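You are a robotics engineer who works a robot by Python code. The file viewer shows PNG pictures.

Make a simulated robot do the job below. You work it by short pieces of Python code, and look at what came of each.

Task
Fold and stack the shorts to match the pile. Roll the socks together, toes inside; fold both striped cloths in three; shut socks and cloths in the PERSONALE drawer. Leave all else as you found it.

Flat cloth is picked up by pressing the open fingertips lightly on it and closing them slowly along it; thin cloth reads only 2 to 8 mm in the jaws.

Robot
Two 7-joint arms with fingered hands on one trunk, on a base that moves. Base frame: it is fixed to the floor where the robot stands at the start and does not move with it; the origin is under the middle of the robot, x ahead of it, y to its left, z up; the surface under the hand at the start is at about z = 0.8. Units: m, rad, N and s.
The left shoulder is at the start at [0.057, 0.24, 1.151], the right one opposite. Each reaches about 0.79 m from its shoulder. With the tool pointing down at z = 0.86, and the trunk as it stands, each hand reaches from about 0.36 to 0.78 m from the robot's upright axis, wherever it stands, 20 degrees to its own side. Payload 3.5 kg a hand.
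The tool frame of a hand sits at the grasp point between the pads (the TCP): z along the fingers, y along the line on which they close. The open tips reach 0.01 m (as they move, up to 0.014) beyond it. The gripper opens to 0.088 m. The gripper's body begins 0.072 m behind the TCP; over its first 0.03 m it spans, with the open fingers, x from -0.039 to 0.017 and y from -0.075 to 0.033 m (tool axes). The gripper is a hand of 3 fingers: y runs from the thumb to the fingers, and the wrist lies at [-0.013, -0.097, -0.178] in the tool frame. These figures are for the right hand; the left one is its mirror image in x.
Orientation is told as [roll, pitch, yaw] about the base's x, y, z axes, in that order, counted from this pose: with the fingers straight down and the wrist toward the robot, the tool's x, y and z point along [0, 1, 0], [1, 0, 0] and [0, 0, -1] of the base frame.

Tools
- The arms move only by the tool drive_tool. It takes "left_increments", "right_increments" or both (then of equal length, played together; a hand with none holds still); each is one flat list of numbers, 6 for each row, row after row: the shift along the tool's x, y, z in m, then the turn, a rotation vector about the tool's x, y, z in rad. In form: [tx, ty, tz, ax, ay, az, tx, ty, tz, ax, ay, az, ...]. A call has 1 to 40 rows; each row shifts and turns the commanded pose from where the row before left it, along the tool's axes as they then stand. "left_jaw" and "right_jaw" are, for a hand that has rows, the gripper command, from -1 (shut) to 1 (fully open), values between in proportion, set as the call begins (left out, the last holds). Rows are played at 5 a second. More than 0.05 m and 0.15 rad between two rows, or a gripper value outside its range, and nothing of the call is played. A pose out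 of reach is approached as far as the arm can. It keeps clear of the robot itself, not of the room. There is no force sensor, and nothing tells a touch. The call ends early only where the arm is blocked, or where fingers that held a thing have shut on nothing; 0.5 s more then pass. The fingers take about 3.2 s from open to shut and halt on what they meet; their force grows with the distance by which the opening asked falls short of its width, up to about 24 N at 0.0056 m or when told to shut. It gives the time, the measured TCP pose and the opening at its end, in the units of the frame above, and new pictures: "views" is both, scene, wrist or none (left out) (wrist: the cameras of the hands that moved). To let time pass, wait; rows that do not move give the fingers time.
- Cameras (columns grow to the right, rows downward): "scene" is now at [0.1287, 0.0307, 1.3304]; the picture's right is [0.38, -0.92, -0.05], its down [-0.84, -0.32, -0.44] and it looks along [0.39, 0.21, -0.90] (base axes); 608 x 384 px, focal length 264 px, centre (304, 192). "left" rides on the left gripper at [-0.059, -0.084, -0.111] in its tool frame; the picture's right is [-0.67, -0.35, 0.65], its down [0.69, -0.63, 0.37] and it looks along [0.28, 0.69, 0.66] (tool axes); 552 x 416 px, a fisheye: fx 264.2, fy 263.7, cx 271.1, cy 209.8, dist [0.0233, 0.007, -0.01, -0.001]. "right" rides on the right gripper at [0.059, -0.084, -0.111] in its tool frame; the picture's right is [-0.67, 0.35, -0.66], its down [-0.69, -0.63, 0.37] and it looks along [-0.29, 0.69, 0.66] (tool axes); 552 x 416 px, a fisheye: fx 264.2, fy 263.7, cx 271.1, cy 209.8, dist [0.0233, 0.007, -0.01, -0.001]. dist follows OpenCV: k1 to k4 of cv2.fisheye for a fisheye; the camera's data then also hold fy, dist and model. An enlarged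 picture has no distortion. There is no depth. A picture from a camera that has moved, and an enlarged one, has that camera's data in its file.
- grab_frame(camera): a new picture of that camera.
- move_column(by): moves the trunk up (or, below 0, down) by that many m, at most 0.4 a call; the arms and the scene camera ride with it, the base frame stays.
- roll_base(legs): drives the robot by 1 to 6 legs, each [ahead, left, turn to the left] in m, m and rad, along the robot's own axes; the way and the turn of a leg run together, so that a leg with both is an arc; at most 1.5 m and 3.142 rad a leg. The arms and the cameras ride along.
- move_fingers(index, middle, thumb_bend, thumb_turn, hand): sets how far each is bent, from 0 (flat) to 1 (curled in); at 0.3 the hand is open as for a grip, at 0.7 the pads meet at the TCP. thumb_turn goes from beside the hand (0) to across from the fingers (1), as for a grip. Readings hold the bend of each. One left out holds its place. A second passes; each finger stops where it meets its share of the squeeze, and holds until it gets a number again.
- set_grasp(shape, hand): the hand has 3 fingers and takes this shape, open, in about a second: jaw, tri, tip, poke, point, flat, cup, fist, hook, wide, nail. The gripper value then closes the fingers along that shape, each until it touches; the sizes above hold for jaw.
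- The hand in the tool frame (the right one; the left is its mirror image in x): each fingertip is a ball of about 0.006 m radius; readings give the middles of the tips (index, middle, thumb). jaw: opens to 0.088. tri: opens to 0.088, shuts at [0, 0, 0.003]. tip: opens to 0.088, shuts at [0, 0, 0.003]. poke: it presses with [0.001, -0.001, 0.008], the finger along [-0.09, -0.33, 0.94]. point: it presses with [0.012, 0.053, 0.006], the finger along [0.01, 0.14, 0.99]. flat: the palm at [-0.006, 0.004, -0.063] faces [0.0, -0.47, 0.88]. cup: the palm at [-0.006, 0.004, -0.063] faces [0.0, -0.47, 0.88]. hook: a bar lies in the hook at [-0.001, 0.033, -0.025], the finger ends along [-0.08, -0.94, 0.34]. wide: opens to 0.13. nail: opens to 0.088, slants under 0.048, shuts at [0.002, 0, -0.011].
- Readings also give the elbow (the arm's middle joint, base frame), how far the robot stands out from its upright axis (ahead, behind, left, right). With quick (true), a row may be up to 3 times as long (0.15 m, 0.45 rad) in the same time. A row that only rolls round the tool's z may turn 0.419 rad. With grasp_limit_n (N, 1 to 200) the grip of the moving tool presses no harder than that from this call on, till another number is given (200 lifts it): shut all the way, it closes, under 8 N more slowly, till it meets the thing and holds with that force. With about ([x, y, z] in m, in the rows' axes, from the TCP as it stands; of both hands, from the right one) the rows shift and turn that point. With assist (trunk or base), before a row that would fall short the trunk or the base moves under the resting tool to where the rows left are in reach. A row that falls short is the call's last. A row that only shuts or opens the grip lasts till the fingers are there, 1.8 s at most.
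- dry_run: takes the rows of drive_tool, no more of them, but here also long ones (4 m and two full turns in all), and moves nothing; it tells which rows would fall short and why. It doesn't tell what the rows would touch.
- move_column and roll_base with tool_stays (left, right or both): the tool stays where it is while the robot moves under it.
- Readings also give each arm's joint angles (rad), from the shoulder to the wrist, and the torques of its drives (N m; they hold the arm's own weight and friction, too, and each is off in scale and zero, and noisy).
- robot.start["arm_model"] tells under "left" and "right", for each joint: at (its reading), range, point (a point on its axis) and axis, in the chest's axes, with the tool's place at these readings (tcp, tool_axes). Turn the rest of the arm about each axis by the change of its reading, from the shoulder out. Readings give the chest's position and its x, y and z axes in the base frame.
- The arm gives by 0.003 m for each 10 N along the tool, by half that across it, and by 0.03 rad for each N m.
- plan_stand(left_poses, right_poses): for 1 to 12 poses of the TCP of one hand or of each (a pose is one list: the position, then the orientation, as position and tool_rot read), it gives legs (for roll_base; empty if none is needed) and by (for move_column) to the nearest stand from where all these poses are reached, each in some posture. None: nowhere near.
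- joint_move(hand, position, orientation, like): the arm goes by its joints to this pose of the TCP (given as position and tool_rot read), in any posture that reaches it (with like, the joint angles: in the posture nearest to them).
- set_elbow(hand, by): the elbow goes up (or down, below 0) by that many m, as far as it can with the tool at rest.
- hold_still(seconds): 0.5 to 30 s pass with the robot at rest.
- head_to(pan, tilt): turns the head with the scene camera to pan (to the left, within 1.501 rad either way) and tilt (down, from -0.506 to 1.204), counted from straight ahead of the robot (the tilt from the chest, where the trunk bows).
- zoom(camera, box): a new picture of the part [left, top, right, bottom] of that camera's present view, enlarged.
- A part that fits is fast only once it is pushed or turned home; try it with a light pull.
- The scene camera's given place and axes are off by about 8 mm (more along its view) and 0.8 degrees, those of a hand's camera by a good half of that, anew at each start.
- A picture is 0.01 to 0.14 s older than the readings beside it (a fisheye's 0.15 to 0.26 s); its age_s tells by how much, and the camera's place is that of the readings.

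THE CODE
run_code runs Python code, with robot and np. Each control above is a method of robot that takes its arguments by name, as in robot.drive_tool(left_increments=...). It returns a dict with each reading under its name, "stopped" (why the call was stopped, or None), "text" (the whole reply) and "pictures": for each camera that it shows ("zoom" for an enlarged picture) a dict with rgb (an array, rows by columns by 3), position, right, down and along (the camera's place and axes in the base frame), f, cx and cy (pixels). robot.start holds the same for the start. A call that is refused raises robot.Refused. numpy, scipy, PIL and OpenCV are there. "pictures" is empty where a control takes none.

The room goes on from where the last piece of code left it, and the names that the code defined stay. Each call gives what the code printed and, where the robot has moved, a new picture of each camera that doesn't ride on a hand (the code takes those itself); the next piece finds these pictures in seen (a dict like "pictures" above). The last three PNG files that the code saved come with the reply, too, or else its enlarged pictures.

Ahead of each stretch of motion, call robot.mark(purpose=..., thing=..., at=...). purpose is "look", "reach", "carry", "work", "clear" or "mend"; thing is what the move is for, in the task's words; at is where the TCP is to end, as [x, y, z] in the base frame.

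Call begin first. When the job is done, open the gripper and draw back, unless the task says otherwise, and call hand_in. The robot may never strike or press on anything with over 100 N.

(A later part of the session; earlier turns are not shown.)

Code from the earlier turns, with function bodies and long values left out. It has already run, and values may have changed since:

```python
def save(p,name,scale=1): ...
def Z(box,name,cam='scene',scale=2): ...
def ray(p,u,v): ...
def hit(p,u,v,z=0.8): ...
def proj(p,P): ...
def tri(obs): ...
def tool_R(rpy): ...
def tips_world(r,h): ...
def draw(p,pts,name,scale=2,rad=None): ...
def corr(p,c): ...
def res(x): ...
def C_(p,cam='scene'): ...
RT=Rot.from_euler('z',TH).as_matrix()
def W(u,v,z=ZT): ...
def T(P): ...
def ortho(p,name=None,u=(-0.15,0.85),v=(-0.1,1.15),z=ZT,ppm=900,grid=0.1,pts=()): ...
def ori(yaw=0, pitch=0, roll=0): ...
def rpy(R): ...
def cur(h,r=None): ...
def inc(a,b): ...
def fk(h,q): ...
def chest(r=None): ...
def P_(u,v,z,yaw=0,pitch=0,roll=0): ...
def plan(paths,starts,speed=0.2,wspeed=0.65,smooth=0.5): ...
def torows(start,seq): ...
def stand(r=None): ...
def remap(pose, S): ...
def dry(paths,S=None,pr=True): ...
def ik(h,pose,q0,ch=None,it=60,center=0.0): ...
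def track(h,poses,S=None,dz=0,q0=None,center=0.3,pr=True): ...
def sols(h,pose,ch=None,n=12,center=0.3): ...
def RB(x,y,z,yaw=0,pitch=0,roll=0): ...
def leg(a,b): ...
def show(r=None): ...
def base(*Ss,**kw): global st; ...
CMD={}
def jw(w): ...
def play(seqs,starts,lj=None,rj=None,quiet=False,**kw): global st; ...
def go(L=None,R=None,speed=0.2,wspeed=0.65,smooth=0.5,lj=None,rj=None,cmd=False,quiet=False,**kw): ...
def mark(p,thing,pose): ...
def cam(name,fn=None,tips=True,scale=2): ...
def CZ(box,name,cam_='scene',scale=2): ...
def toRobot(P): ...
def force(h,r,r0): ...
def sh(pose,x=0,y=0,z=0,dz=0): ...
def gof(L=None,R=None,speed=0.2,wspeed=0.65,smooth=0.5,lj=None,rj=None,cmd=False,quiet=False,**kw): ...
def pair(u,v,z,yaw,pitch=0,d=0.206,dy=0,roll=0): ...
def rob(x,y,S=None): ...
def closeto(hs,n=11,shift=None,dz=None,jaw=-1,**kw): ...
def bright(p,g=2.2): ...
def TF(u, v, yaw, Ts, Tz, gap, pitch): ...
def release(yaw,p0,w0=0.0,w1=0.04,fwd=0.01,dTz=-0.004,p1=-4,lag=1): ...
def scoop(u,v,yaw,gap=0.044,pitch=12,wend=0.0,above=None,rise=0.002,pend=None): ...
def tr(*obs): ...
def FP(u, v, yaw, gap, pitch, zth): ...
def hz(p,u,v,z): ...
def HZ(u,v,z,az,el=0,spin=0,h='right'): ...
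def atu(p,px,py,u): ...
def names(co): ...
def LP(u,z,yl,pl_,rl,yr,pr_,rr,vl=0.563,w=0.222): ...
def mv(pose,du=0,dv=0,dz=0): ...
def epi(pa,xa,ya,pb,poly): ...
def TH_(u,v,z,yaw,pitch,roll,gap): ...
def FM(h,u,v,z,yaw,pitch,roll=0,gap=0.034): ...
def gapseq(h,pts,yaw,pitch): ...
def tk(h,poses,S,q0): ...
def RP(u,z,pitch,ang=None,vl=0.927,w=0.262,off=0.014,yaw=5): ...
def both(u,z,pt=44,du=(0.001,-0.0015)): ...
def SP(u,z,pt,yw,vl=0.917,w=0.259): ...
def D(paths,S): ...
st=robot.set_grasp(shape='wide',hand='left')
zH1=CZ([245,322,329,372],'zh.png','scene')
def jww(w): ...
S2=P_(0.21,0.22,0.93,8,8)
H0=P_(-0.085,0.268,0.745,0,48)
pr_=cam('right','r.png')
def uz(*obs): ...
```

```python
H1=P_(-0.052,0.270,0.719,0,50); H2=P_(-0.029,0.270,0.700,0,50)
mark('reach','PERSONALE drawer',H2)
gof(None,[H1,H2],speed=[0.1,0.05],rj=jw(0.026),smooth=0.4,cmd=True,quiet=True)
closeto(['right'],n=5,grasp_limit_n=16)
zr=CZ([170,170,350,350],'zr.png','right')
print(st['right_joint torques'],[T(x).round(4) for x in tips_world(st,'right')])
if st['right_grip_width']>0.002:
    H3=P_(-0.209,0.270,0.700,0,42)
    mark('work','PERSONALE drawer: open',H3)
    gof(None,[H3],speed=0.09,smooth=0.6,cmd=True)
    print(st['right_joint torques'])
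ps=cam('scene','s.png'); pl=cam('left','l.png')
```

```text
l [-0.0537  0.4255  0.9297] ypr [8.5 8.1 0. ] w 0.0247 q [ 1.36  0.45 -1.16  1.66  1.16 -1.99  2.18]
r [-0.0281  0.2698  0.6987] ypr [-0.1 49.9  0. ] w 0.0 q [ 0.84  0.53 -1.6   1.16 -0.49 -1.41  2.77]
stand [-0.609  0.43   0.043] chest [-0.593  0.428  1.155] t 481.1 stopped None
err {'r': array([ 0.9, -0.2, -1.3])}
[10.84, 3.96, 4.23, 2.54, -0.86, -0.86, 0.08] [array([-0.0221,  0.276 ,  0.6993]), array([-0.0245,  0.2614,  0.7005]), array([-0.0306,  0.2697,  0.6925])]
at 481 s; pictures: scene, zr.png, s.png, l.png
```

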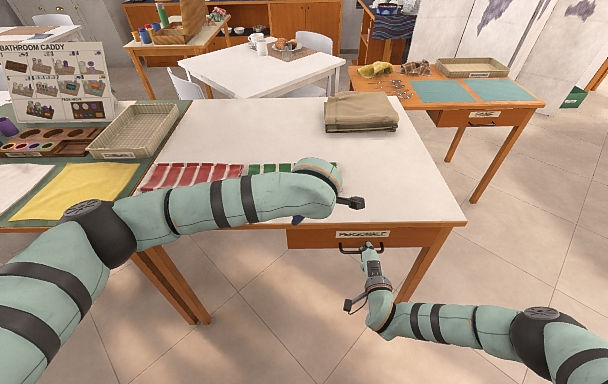

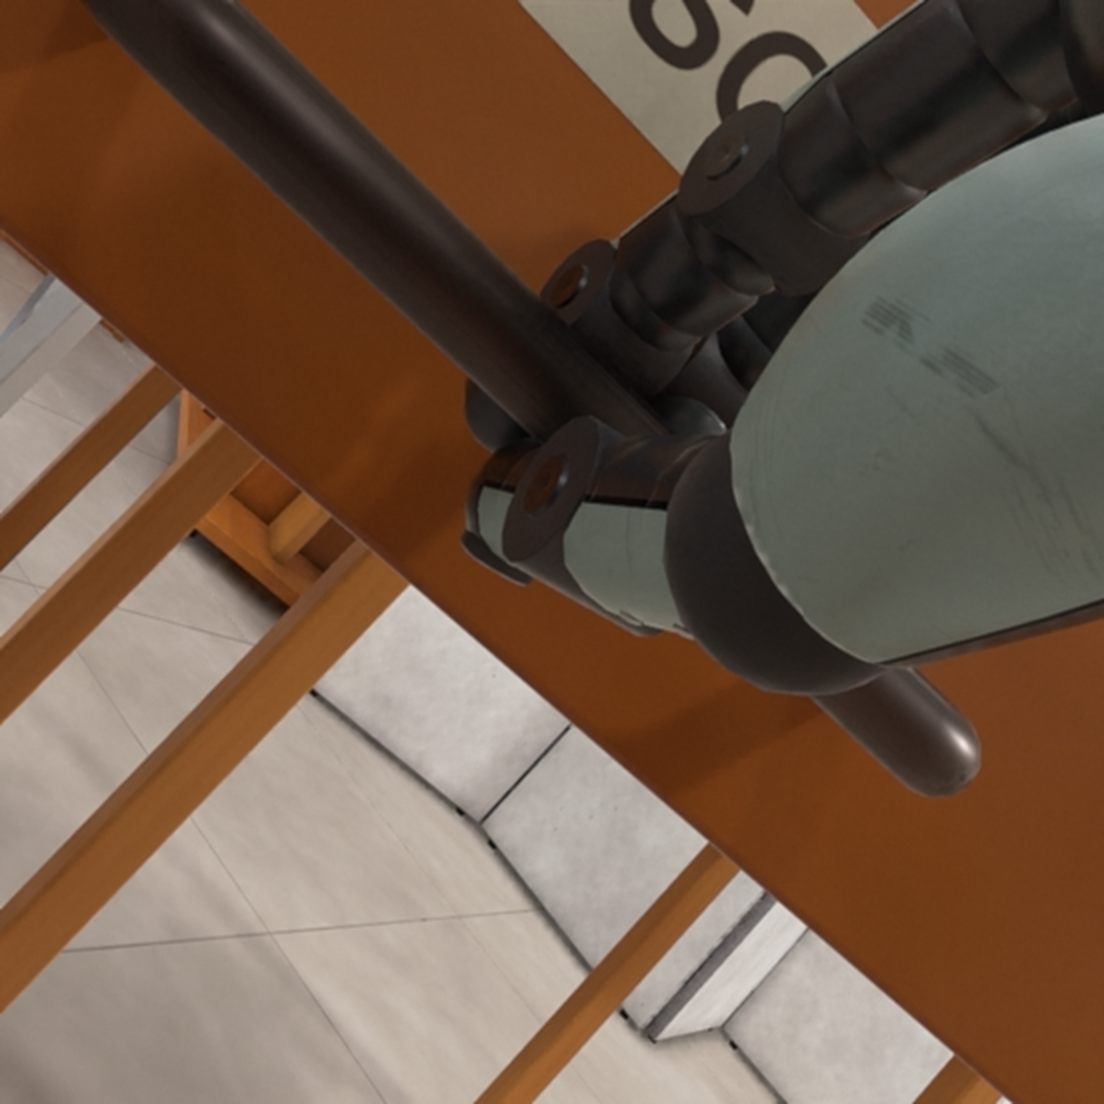

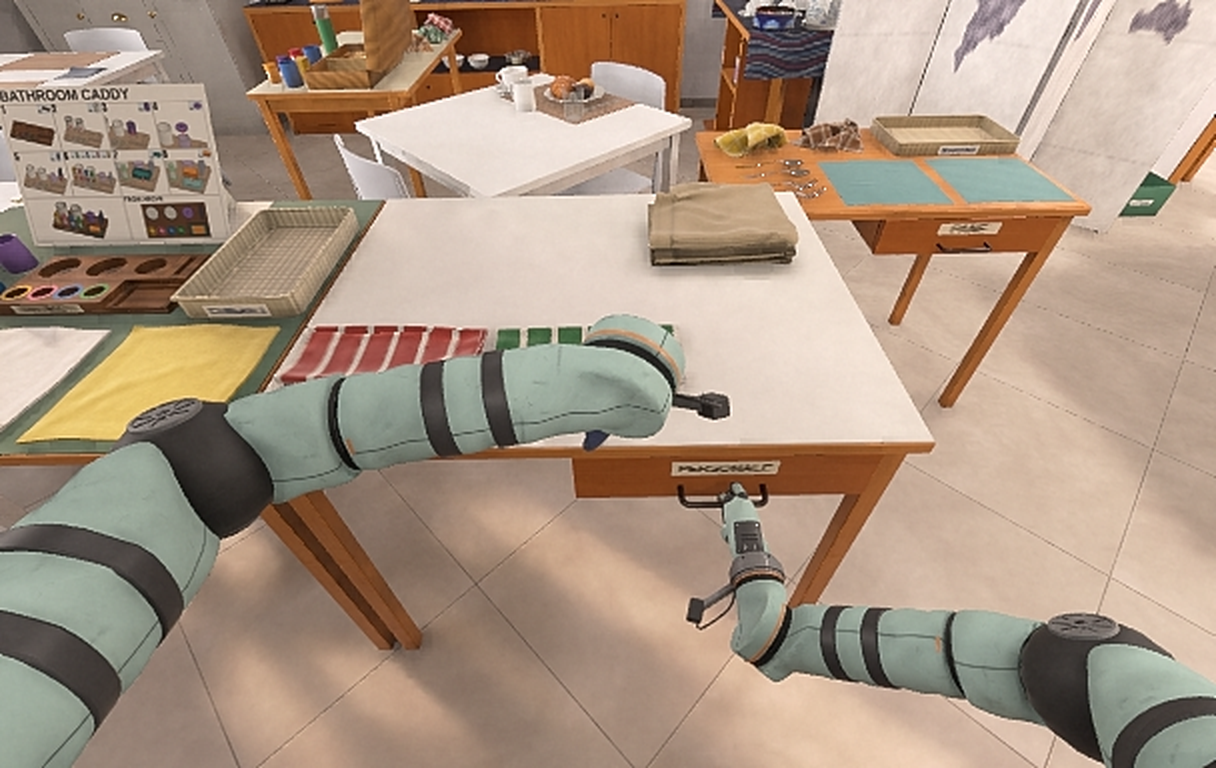

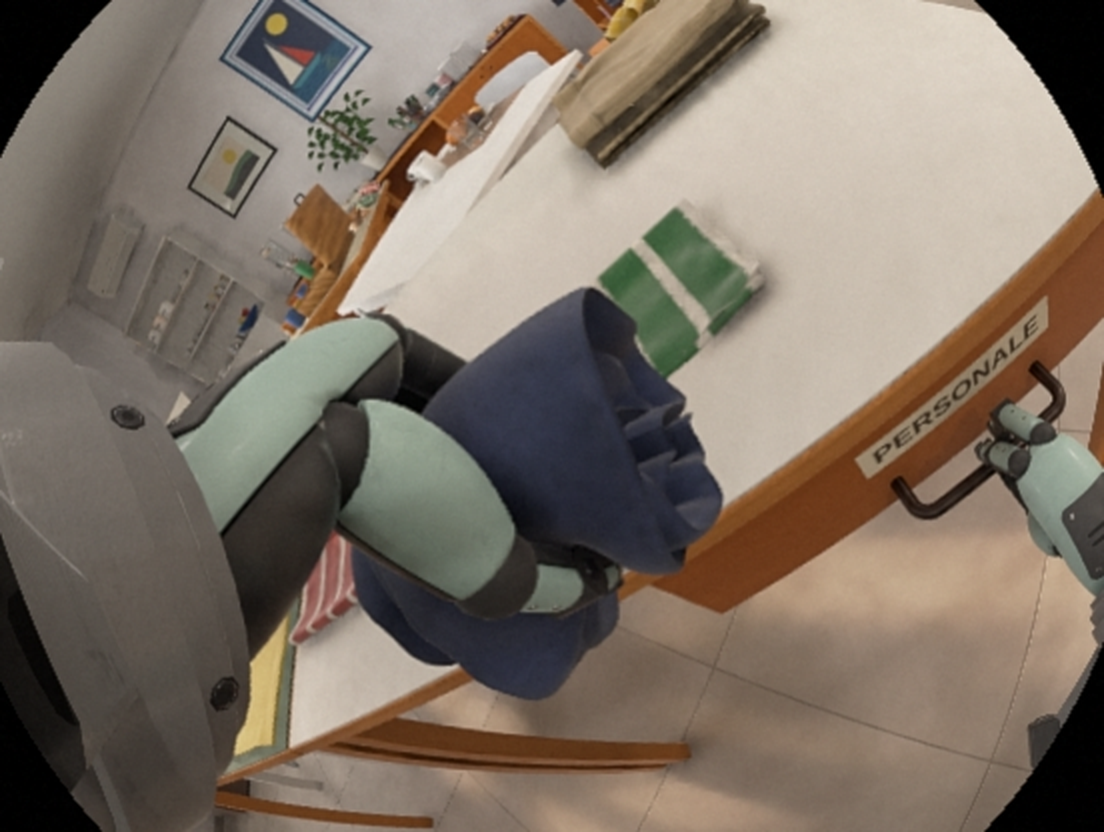

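```python
H3=P_(-0.209,0.270,0.699,0,42)
mark('work','PERSONALE drawer: open',H3)
gof(None,[H3],speed=0.09,smooth=0.7,cmd=True)
print(st['right_joint torques'])
ps=cam('scene','s.png'); pl=cam('left','l.png')
```

```text
l [-0.054   0.4251  0.9298] ypr [8.5 8.1 0. ] w 0.0247 q [ 1.36  0.45 -1.16  1.66  1.16 -1.98  2.18]
r [-0.2085  0.2696  0.6978] ypr [-0.1 42.1  0.2] w 0.0 q [ 0.56  0.73 -1.6   1.76 -0.44 -1.74  2.62]
stand [-0.609  0.43   0.043] chest [-0.594  0.427  1.156] t 484.1 stopped None
err {'r': array([ 0.5, -0.4, -1.2])}
[5.45, 3.27, 2.98, 4.62, -0.97, -0.52, 0.07]
at 484 s; pictures: scene, s.png, l.png
```

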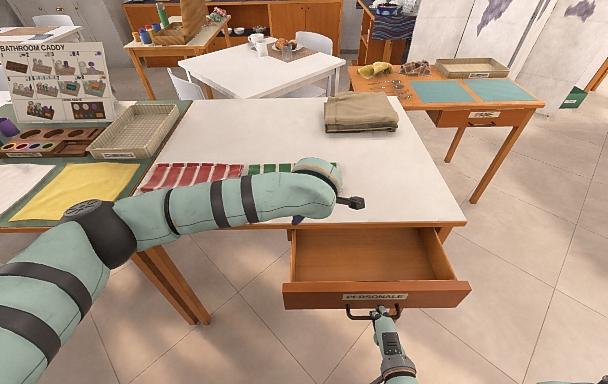

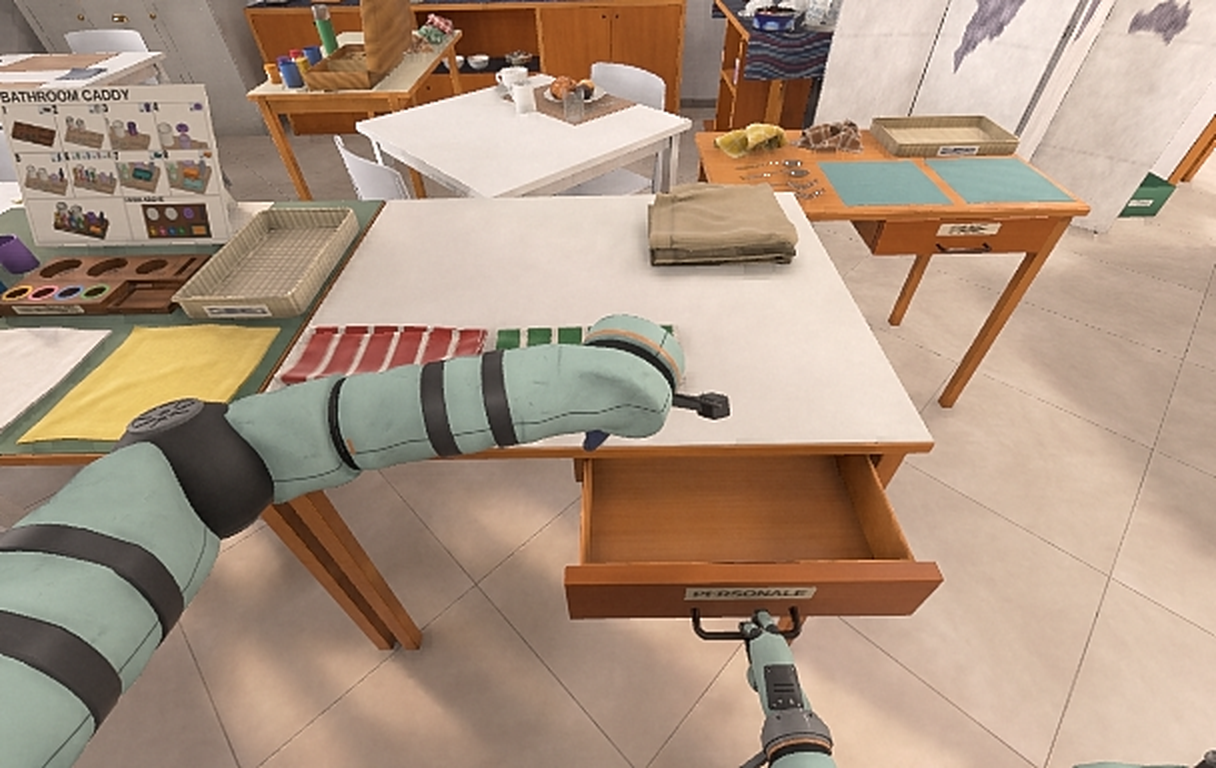

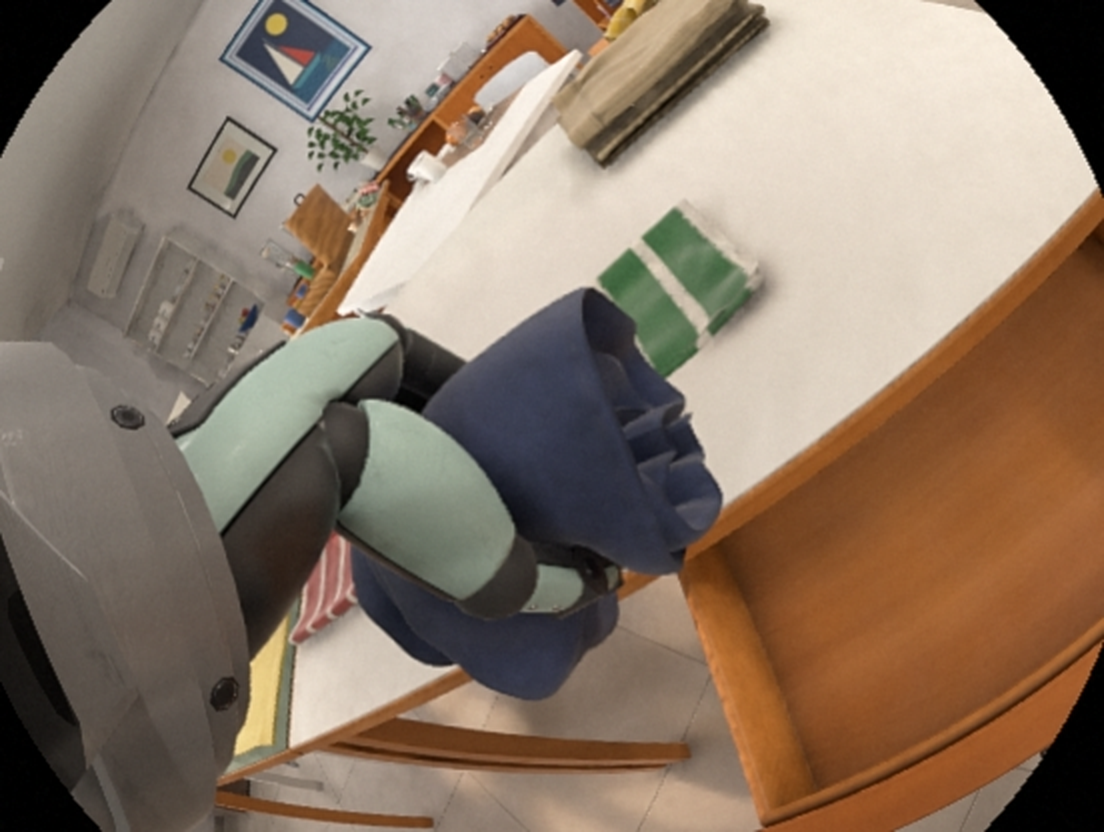

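```python
H4=P_(-0.279,0.270,0.6985,0,33)
mark('work','PERSONALE drawer: open',H4)
gof(None,[H4],speed=0.05,smooth=0.5,cmd=True,grasp_limit_n=9)
print(st['right_joint torques'])
ps=cam('scene','s.png'); pr_=cam('right','r.png')
```

```text
l [-0.0539  0.4252  0.9297] ypr [8.5 8.1 0. ] w 0.0247 q [ 1.36  0.45 -1.16  1.66  1.16 -1.98  2.17]
r [-0.2787  0.2702  0.6978] ypr [-0.4 33.2  0.3] w 0.0 q [ 0.46  0.78 -1.62  1.96 -0.37 -1.8   2.53]
stand [-0.609  0.43   0.043] chest [-0.594  0.428  1.156] t 486.5 stopped None
err {'r': array([ 0.3,  0.2, -0.7])}
[3.16, 3.77, 2.01, 5.1, -0.78, -0.37, 0.11]
at 486 s; pictures: scene, s.png, r.png
```

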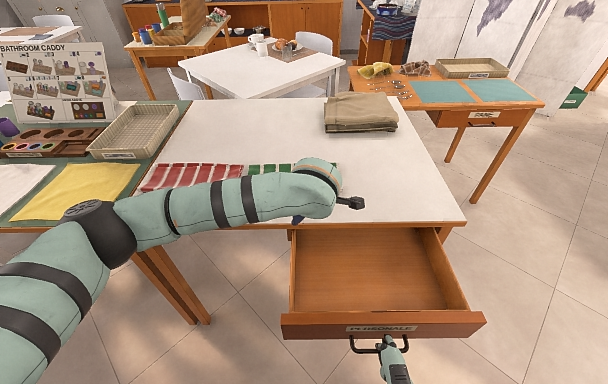

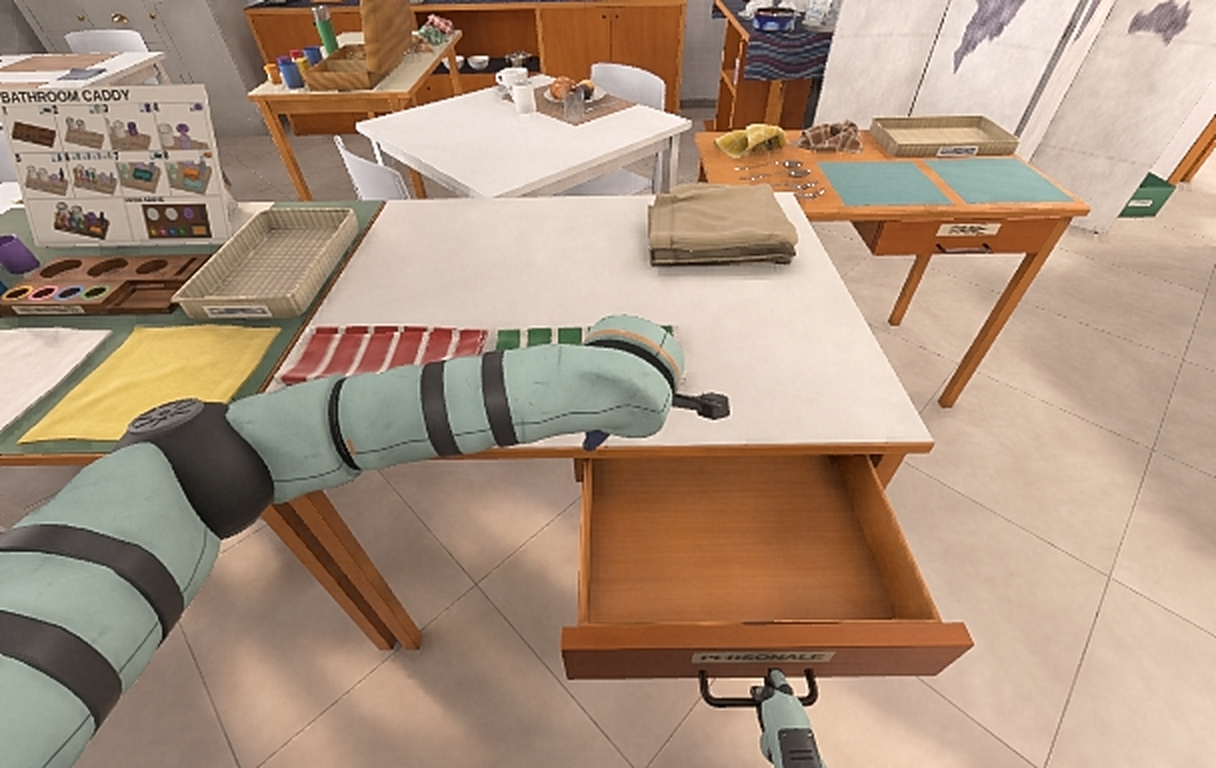

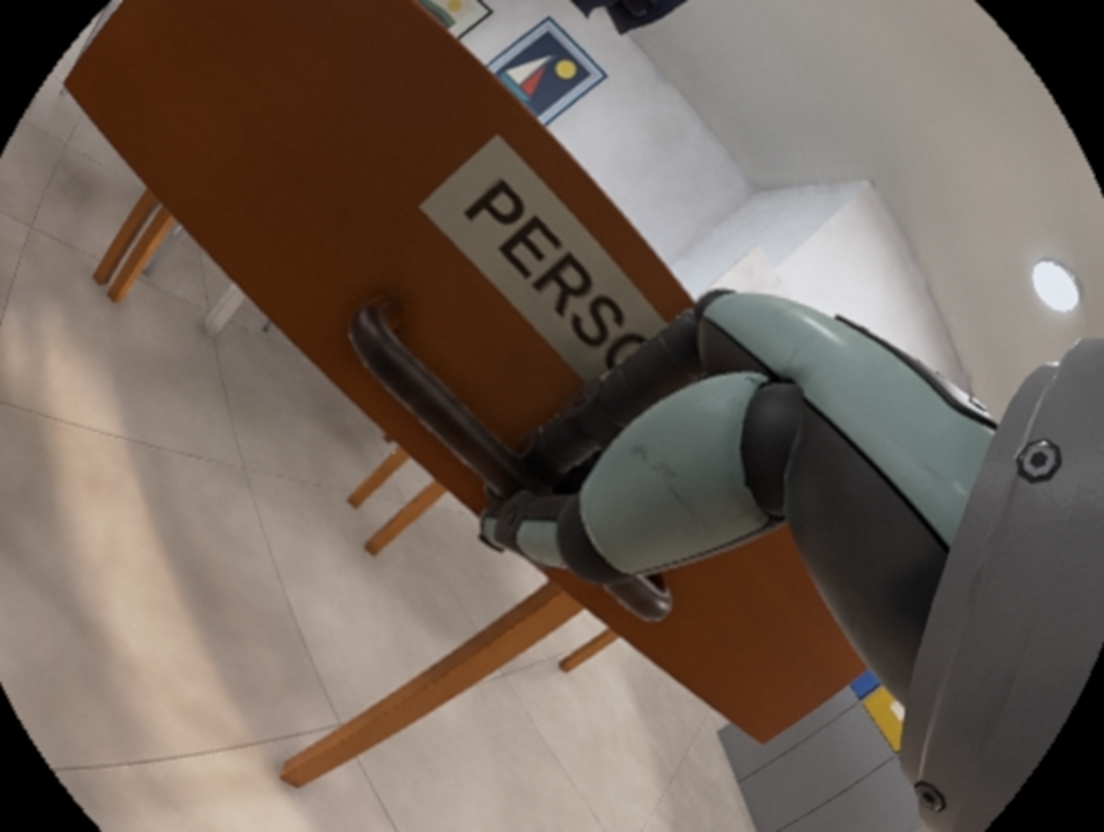

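```python
H5=P_(-0.339,0.270,0.698,0,22)
mark('work','PERSONALE drawer: open',H5)
gof(None,[H5],speed=0.045,smooth=0.5,cmd=True)
print(st['right_joint torques'])
ps=cam('scene','s.png'); pr_=cam('right','r.png'); pl=cam('left','l.png')
```

```text
l [-0.0529  0.4251  0.9291] ypr [8.5 8.  0. ] w 0.0247 q [ 1.36  0.45 -1.16  1.66  1.16 -1.99  2.18]
r [-0.3329  0.2693  0.6969] ypr [ 0.1 22.3 -0.1] w 0.0 q [ 0.39  0.83 -1.63  2.12 -0.26 -1.82  2.44]
stand [-0.609  0.43   0.158] chest [-0.592  0.427  1.156] t 488.8 stopped None
err {'r': array([ 6.1, -0.7, -1.1])}
[-3.56, 3.08, -3.91, 6.89, 1.12, 1.03, -0.06]
at 489 s; pictures: scene, s.png, r.png, l.png
```

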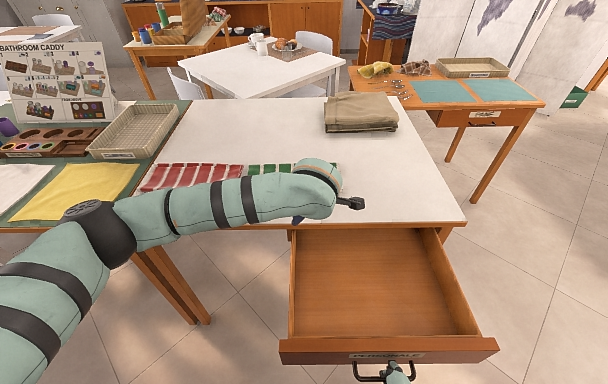

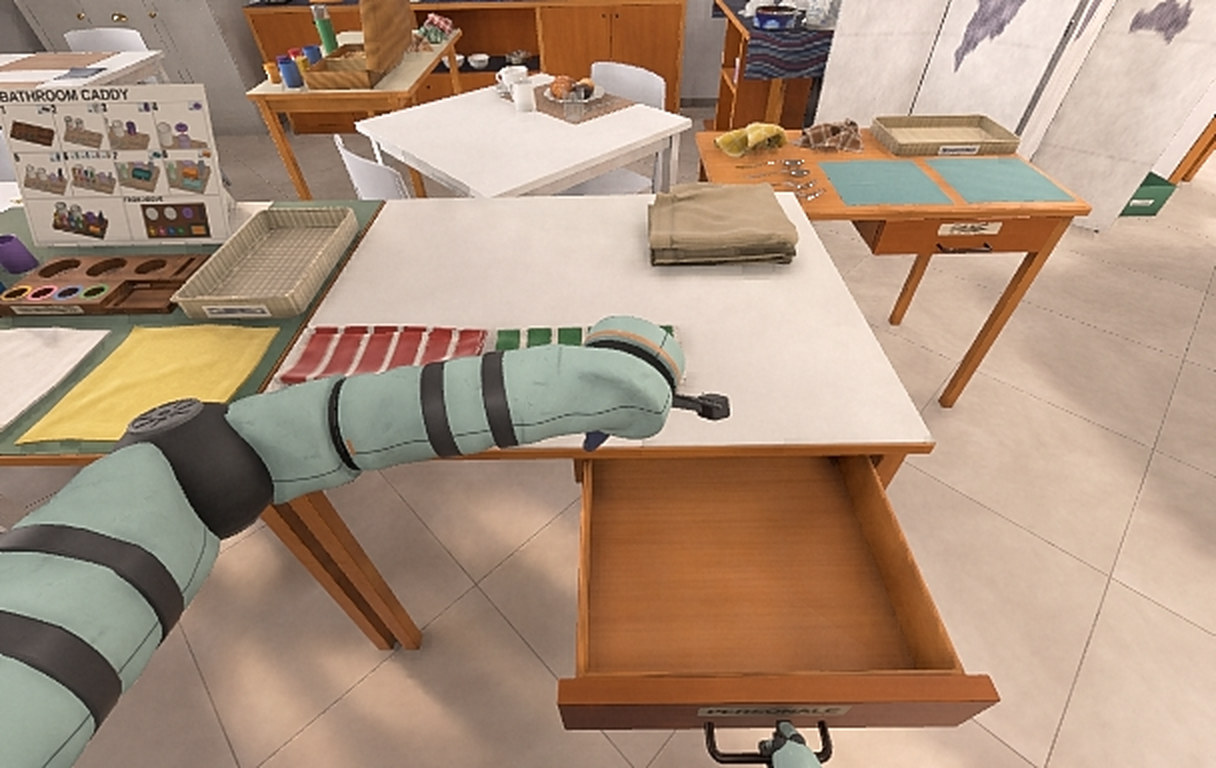

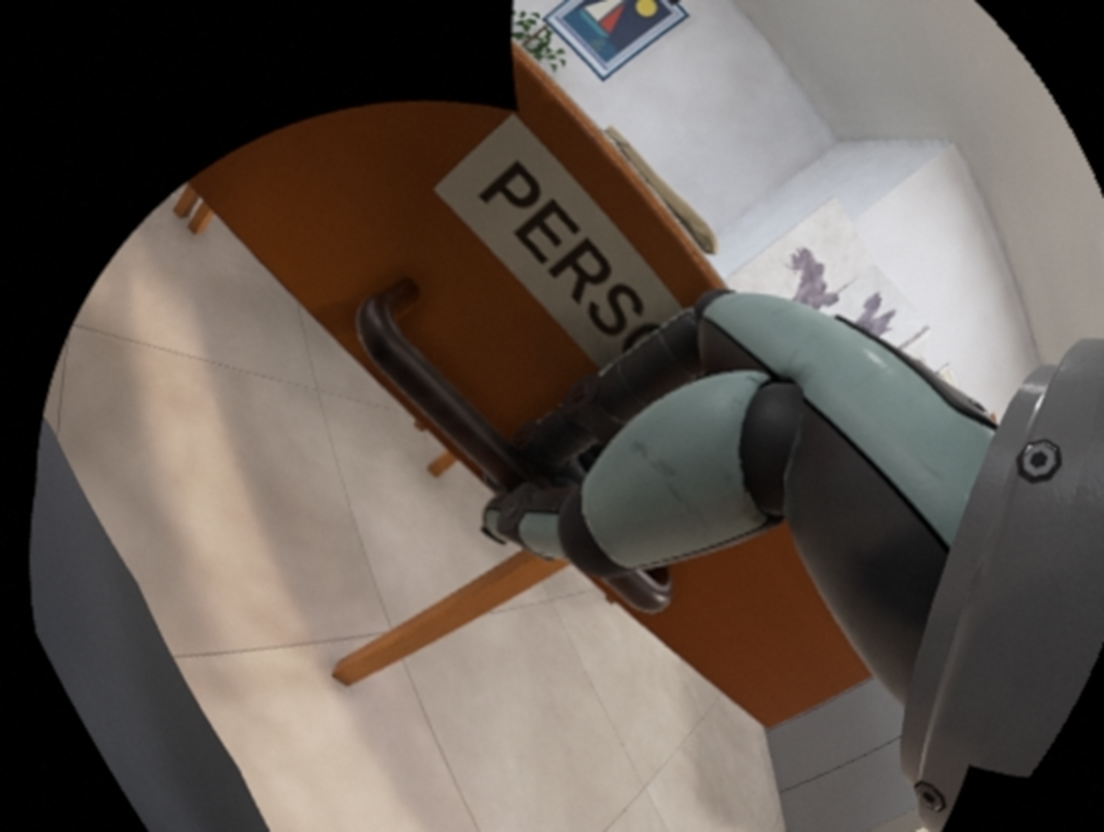

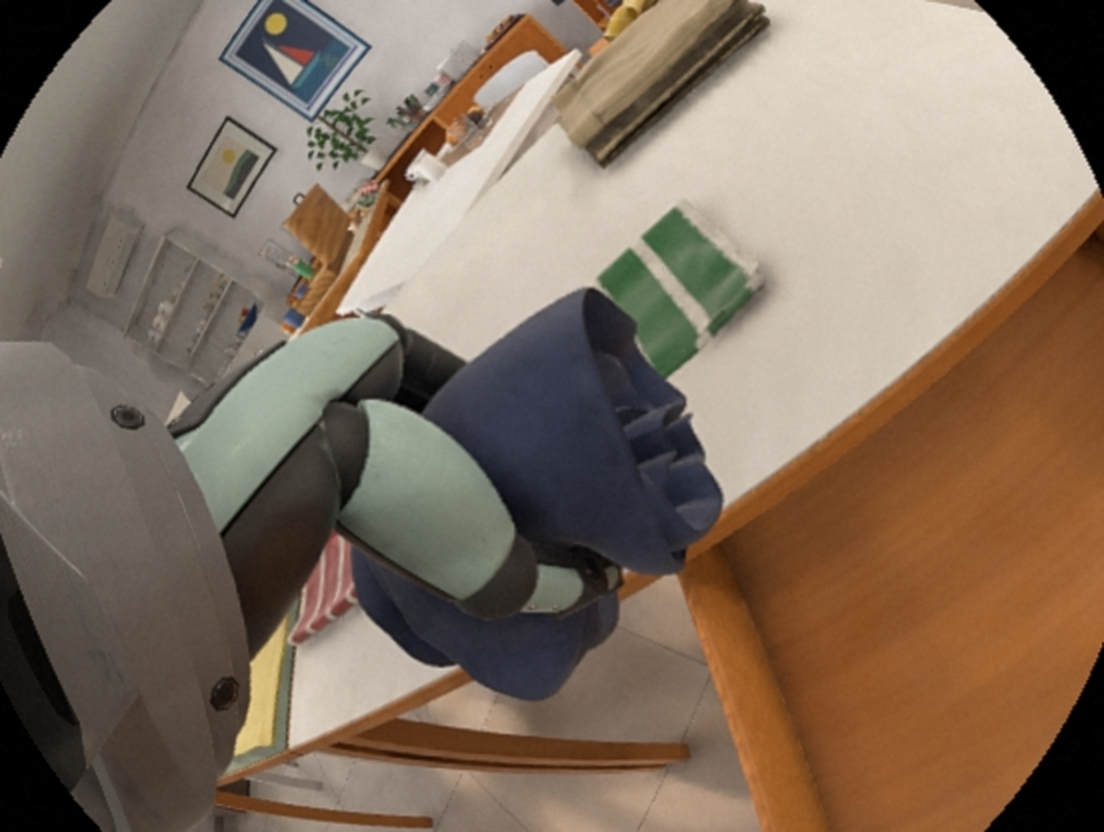

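```python
mark('clear','PERSONALE drawer',P_(-0.20,0.08,0.90))
a=P_(-0.328,0.268,0.698,0,22)
play({'right':[a,a,a]},dict(CMD),rj=jw(0.019),quiet=True)
print(st['right_joint torques'],T(cur('right')[0]).round(4))
gof(None,[P_(-0.334,0.255,0.728,2,21),P_(-0.345,0.20,0.80,8,18),P_(-0.30,0.12,0.87,10,22),P_(-0.17,0.08,0.90,12,32)],speed=[0.07,0.14,0.2,0.2],smooth=0.4,cmd=True)
ps=cam('scene','s.png'); pr_=cam('right','r.png'); zD=CZ([270,215,510,380],'zd.png','scene')
```

```text
[4.64, 5.3, 3.74, 4.22, -0.97, -0.73, 0.15] [-0.3295  0.2683  0.6976]
NOT RUN (15 rows): right hand would fall short: row 7, 8, 9, 10 (row 7: joint 4 at its end (1 is at the shoulder); short by 0.016 m and 0.017 rad; another posture of the arm reaches the last pose; with assist the robot looks for a place from which the rows are in reach)
Traceback (most recent call last):
  File "code210", line 5, in <module>
    gof(None,[P_(-0.334,0.255,0.728,2,21),P_(-0.345,0.20,0.80,8,18),P_(-0.30,0.12,0.87,10,22),P_(-0.17,0.08,0.90,12,32)],speed=[0.07,0.14,0.2,0.2],smooth=0.4,cmd=True)
    ~~~^^^^^^^^^^^^^^^^^^^^^^^^^^^^^^^^^^^^^^^^^^^^^^^^^^^^^^^^^^^^^^^^^^^^^^^^^^^^^^^^^^^^^^^^^^^^^^^^^^^^^^^^^^^^^^^^^^^^^^^^^^^^^^^^^^^^^^^^^^^^^^^^^^^^^^^^^^^^^^^^
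  File "code34", line 10, in gof
    if 'every row' not in t: print('NOT RUN (%d rows):'%n,t); raise SystemExit
                                                              ^^^^^^^^^^^^^^^^
SystemExit
at 490 s; pictures: scene
```

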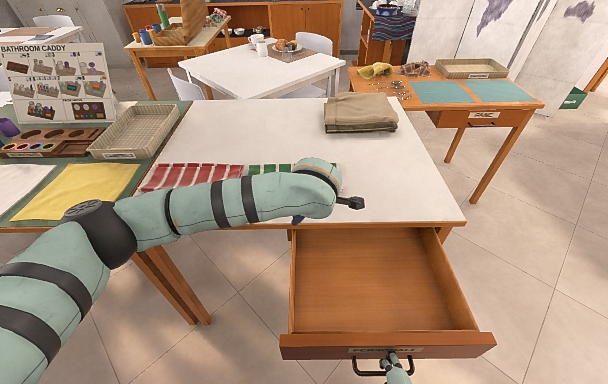

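```python
gof(None,[P_(-0.335,0.255,0.728,2,21),P_(-0.338,0.16,0.765,4,18),P_(-0.315,0.04,0.80,8,20),P_(-0.17,0.03,0.88,12,32)],speed=[0.07,0.16,0.2,0.2],smooth=0.4,cmd=True)
ps=cam('scene','s.png'); pr_=cam('right','r.png'); zD=CZ([270,215,510,380],'zd.png','scene')
```

```text
l [-0.0542  0.4252  0.9299] ypr [8.5 8.1 0. ] w 0.0247 q [ 1.36  0.45 -1.16  1.66  1.16 -1.98  2.17]
r [-0.1699  0.0308  0.88  ] ypr [11.9 32.  -0.1] w 0.0202 q [ 0.79  1.8  -1.53  2.13 -0.89 -0.73  2.81]
stand [-0.609  0.43   0.158] chest [-0.595  0.427  1.156] t 494.3 stopped None
err {'r': array([0.1, 0.8, 0. ])}
at 494 s; pictures: scene, s.png, r.png, zd.png
```

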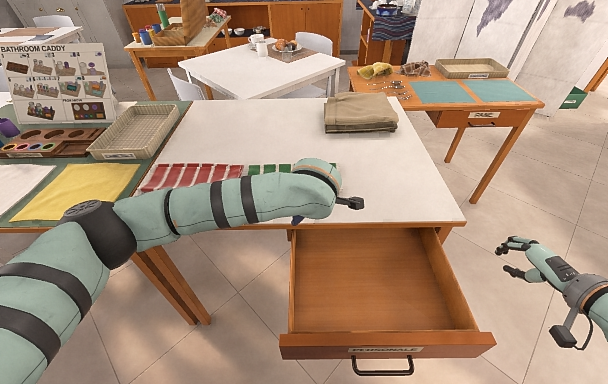

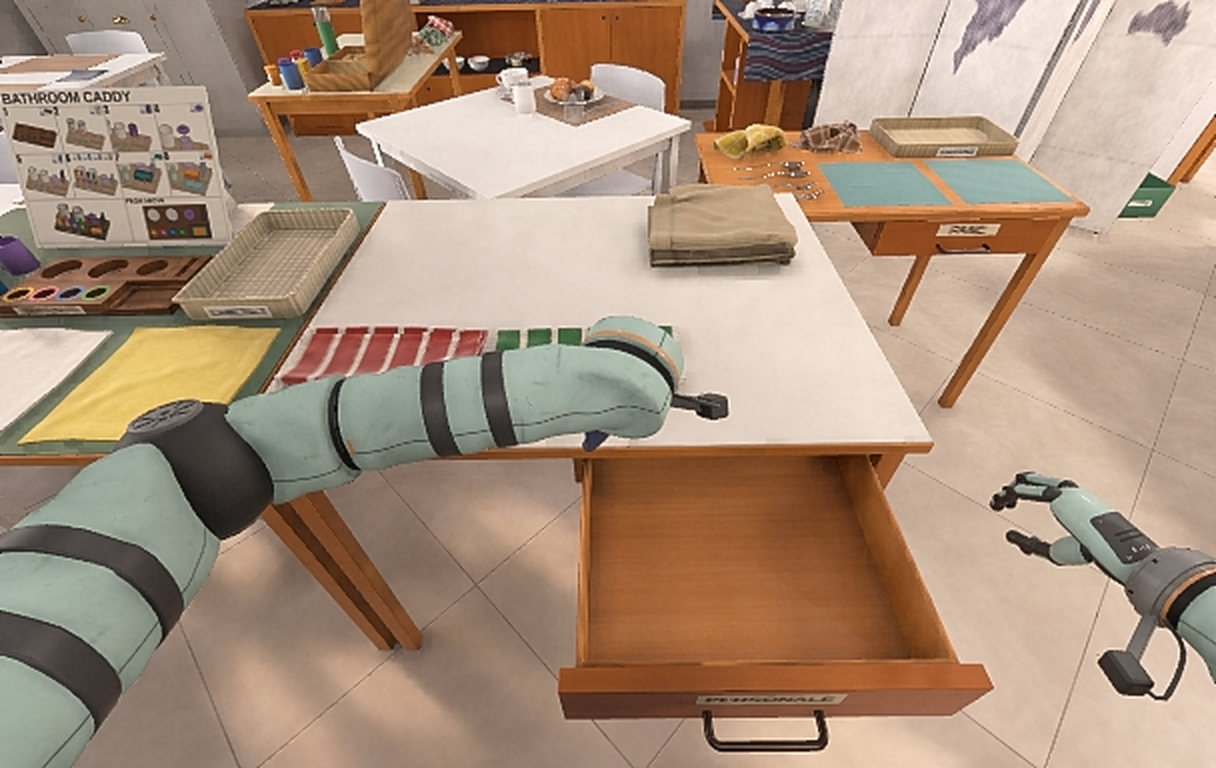

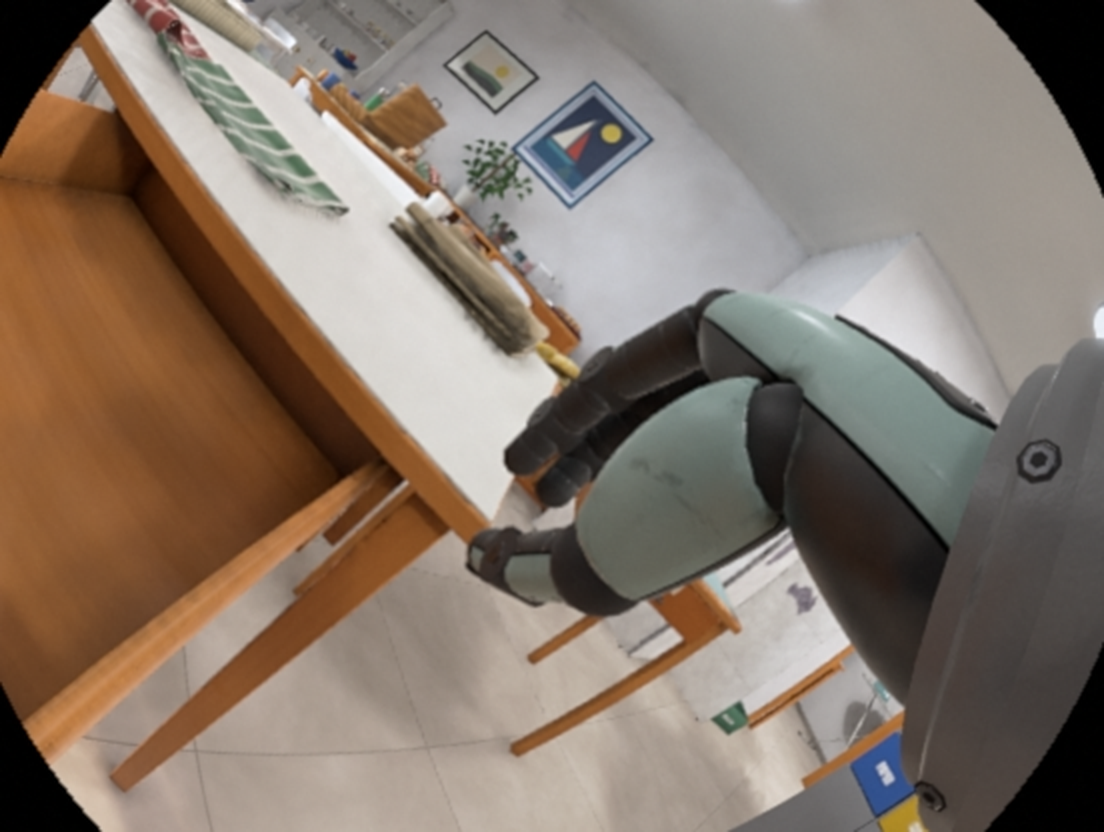

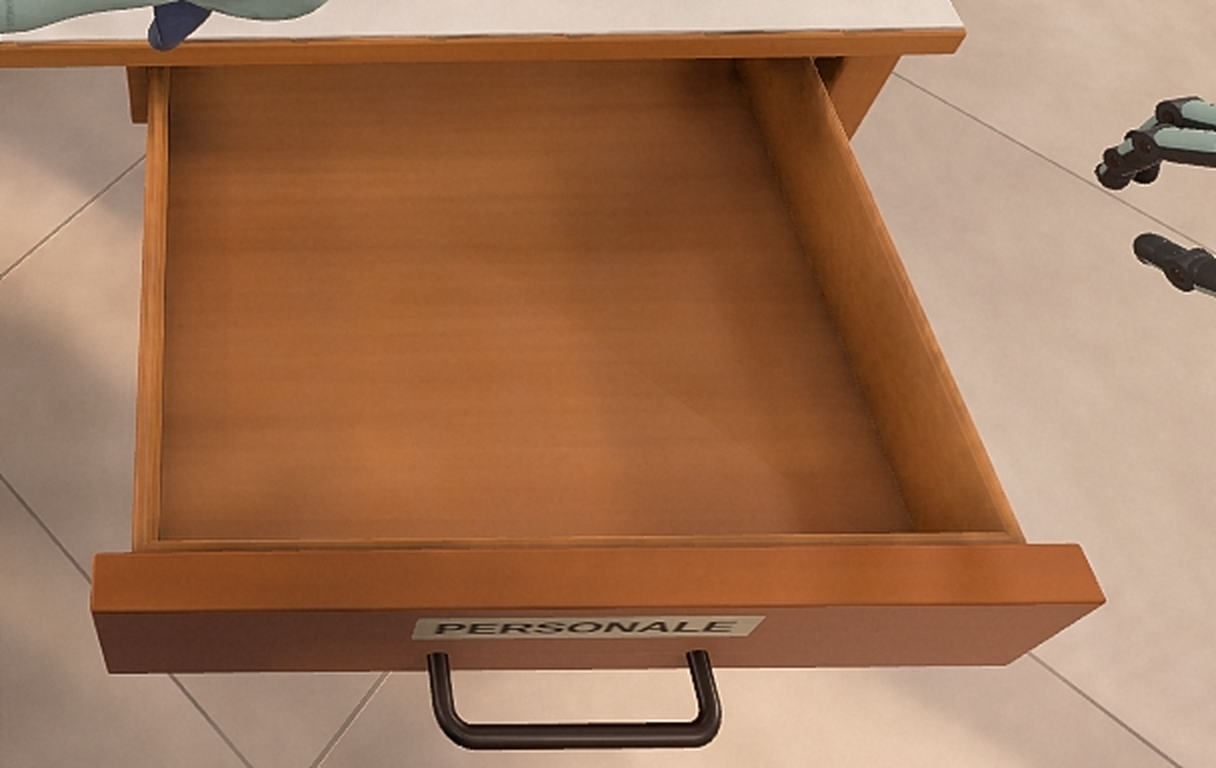

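```python
def atv(p,px,py,v):
    o=T(p['position']); r_=ray(p,px/2,py/2); r_=r_[1] if isinstance(r_,tuple) else r_
    dd=RT.T@r_; return (o+dd*(v-o[1])/dd[1]).round(3)
print('plate',hz(zD,91,611,0.772),hz(zD,1105,603,0.772),hz(zD,93,554,0.772),hz(zD,1078,544,0.772),'bar',hz(zD,580,735,0.703))
for z in (0.755,0.765): print('walls top',z,hz(zD,160,540,z),hz(zD,169,68,z),hz(zD,1005,532,z),hz(zD,808,58,z))
vl=hz(zD,160,540,0.76)[1]
print('left floor line',[atv(pr_,x,y,vl) for x,y in [(5,178),(70,186),(130,195)]],'left top',[atv(pr_,x,y,vl) for x,y in [(42,90),(112,111)]])
for z in (0.685,0.69,0.695): print('right floor line',z,hz(zD,915,530,z),hz(zD,737,60,z), 'back',hz(pr_,240,345,z),hz(pr_,335,470,z))
```

```text
plate [-0.291  0.486  0.772] [-0.29   0.056  0.772] [-0.268  0.487  0.772] [-0.267  0.056  0.772] bar [-0.323  0.271  0.703]
walls top 0.755 [-0.257  0.458  0.755] [0.012 0.46  0.755] [-0.257  0.075  0.755] [0.014 0.07  0.755]
walls top 0.765 [-0.261  0.458  0.765] [0.004 0.46  0.765] [-0.26   0.081  0.765] [0.006 0.076 0.765]
left floor line [array([-0.067,  0.458,  0.689]), array([0.007, 0.458, 0.69 ]), array([0.086, 0.458, 0.692])] left top [array([-0.077,  0.458,  0.769]), array([0.003, 0.458, 0.77 ])]
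right floor line 0.685 [-0.233  0.079  0.685] [0.067 0.077 0.685] back [0.104 0.25  0.685] [0.093 0.104 0.685]
right floor line 0.69 [-0.234  0.082  0.69 ] [0.063 0.08  0.69 ] back [0.095 0.246 0.69 ] [0.085 0.103 0.69 ]
right floor line 0.695 [-0.236  0.084  0.695] [0.059 0.082 0.695] back [0.087 0.242 0.695] [0.077 0.102 0.695]
at 494 s; pictures: none, as the robot has not moved
```

```python
path=[P_(-0.135,0.30,0.87,2,2),P_(-0.155,0.272,0.775,0,-4),P_(-0.162,0.272,0.740,0,-6)]
mark('carry','socks',P_(-0.203,0.272,0.707))
gof(path,None,speed=[0.2,0.14,0.08],smooth=0.5)
pl=cam('left','l.png'); ps=cam('scene','s.png'); pr_=cam('right','r.png')
```

```text
l [-0.1622  0.2727  0.7405] ypr [-0.1 -5.8  0. ] w 0.0247 q [ 1.31 -0.08 -1.52  1.08  1.06 -1.51  2.1 ]
r [-0.1699  0.0306  0.8799] ypr [11.9 32.  -0.1] w 0.0202 q [ 0.79  1.8  -1.53  2.13 -0.89 -0.73  2.81]
stand [-0.609  0.43   0.043] chest [-0.595  0.426  1.156] t 498.0 stopped None
err {'l': array([-0.2,  0.7,  0.5])}
at 498 s; pictures: scene, l.png, s.png, r.png
```

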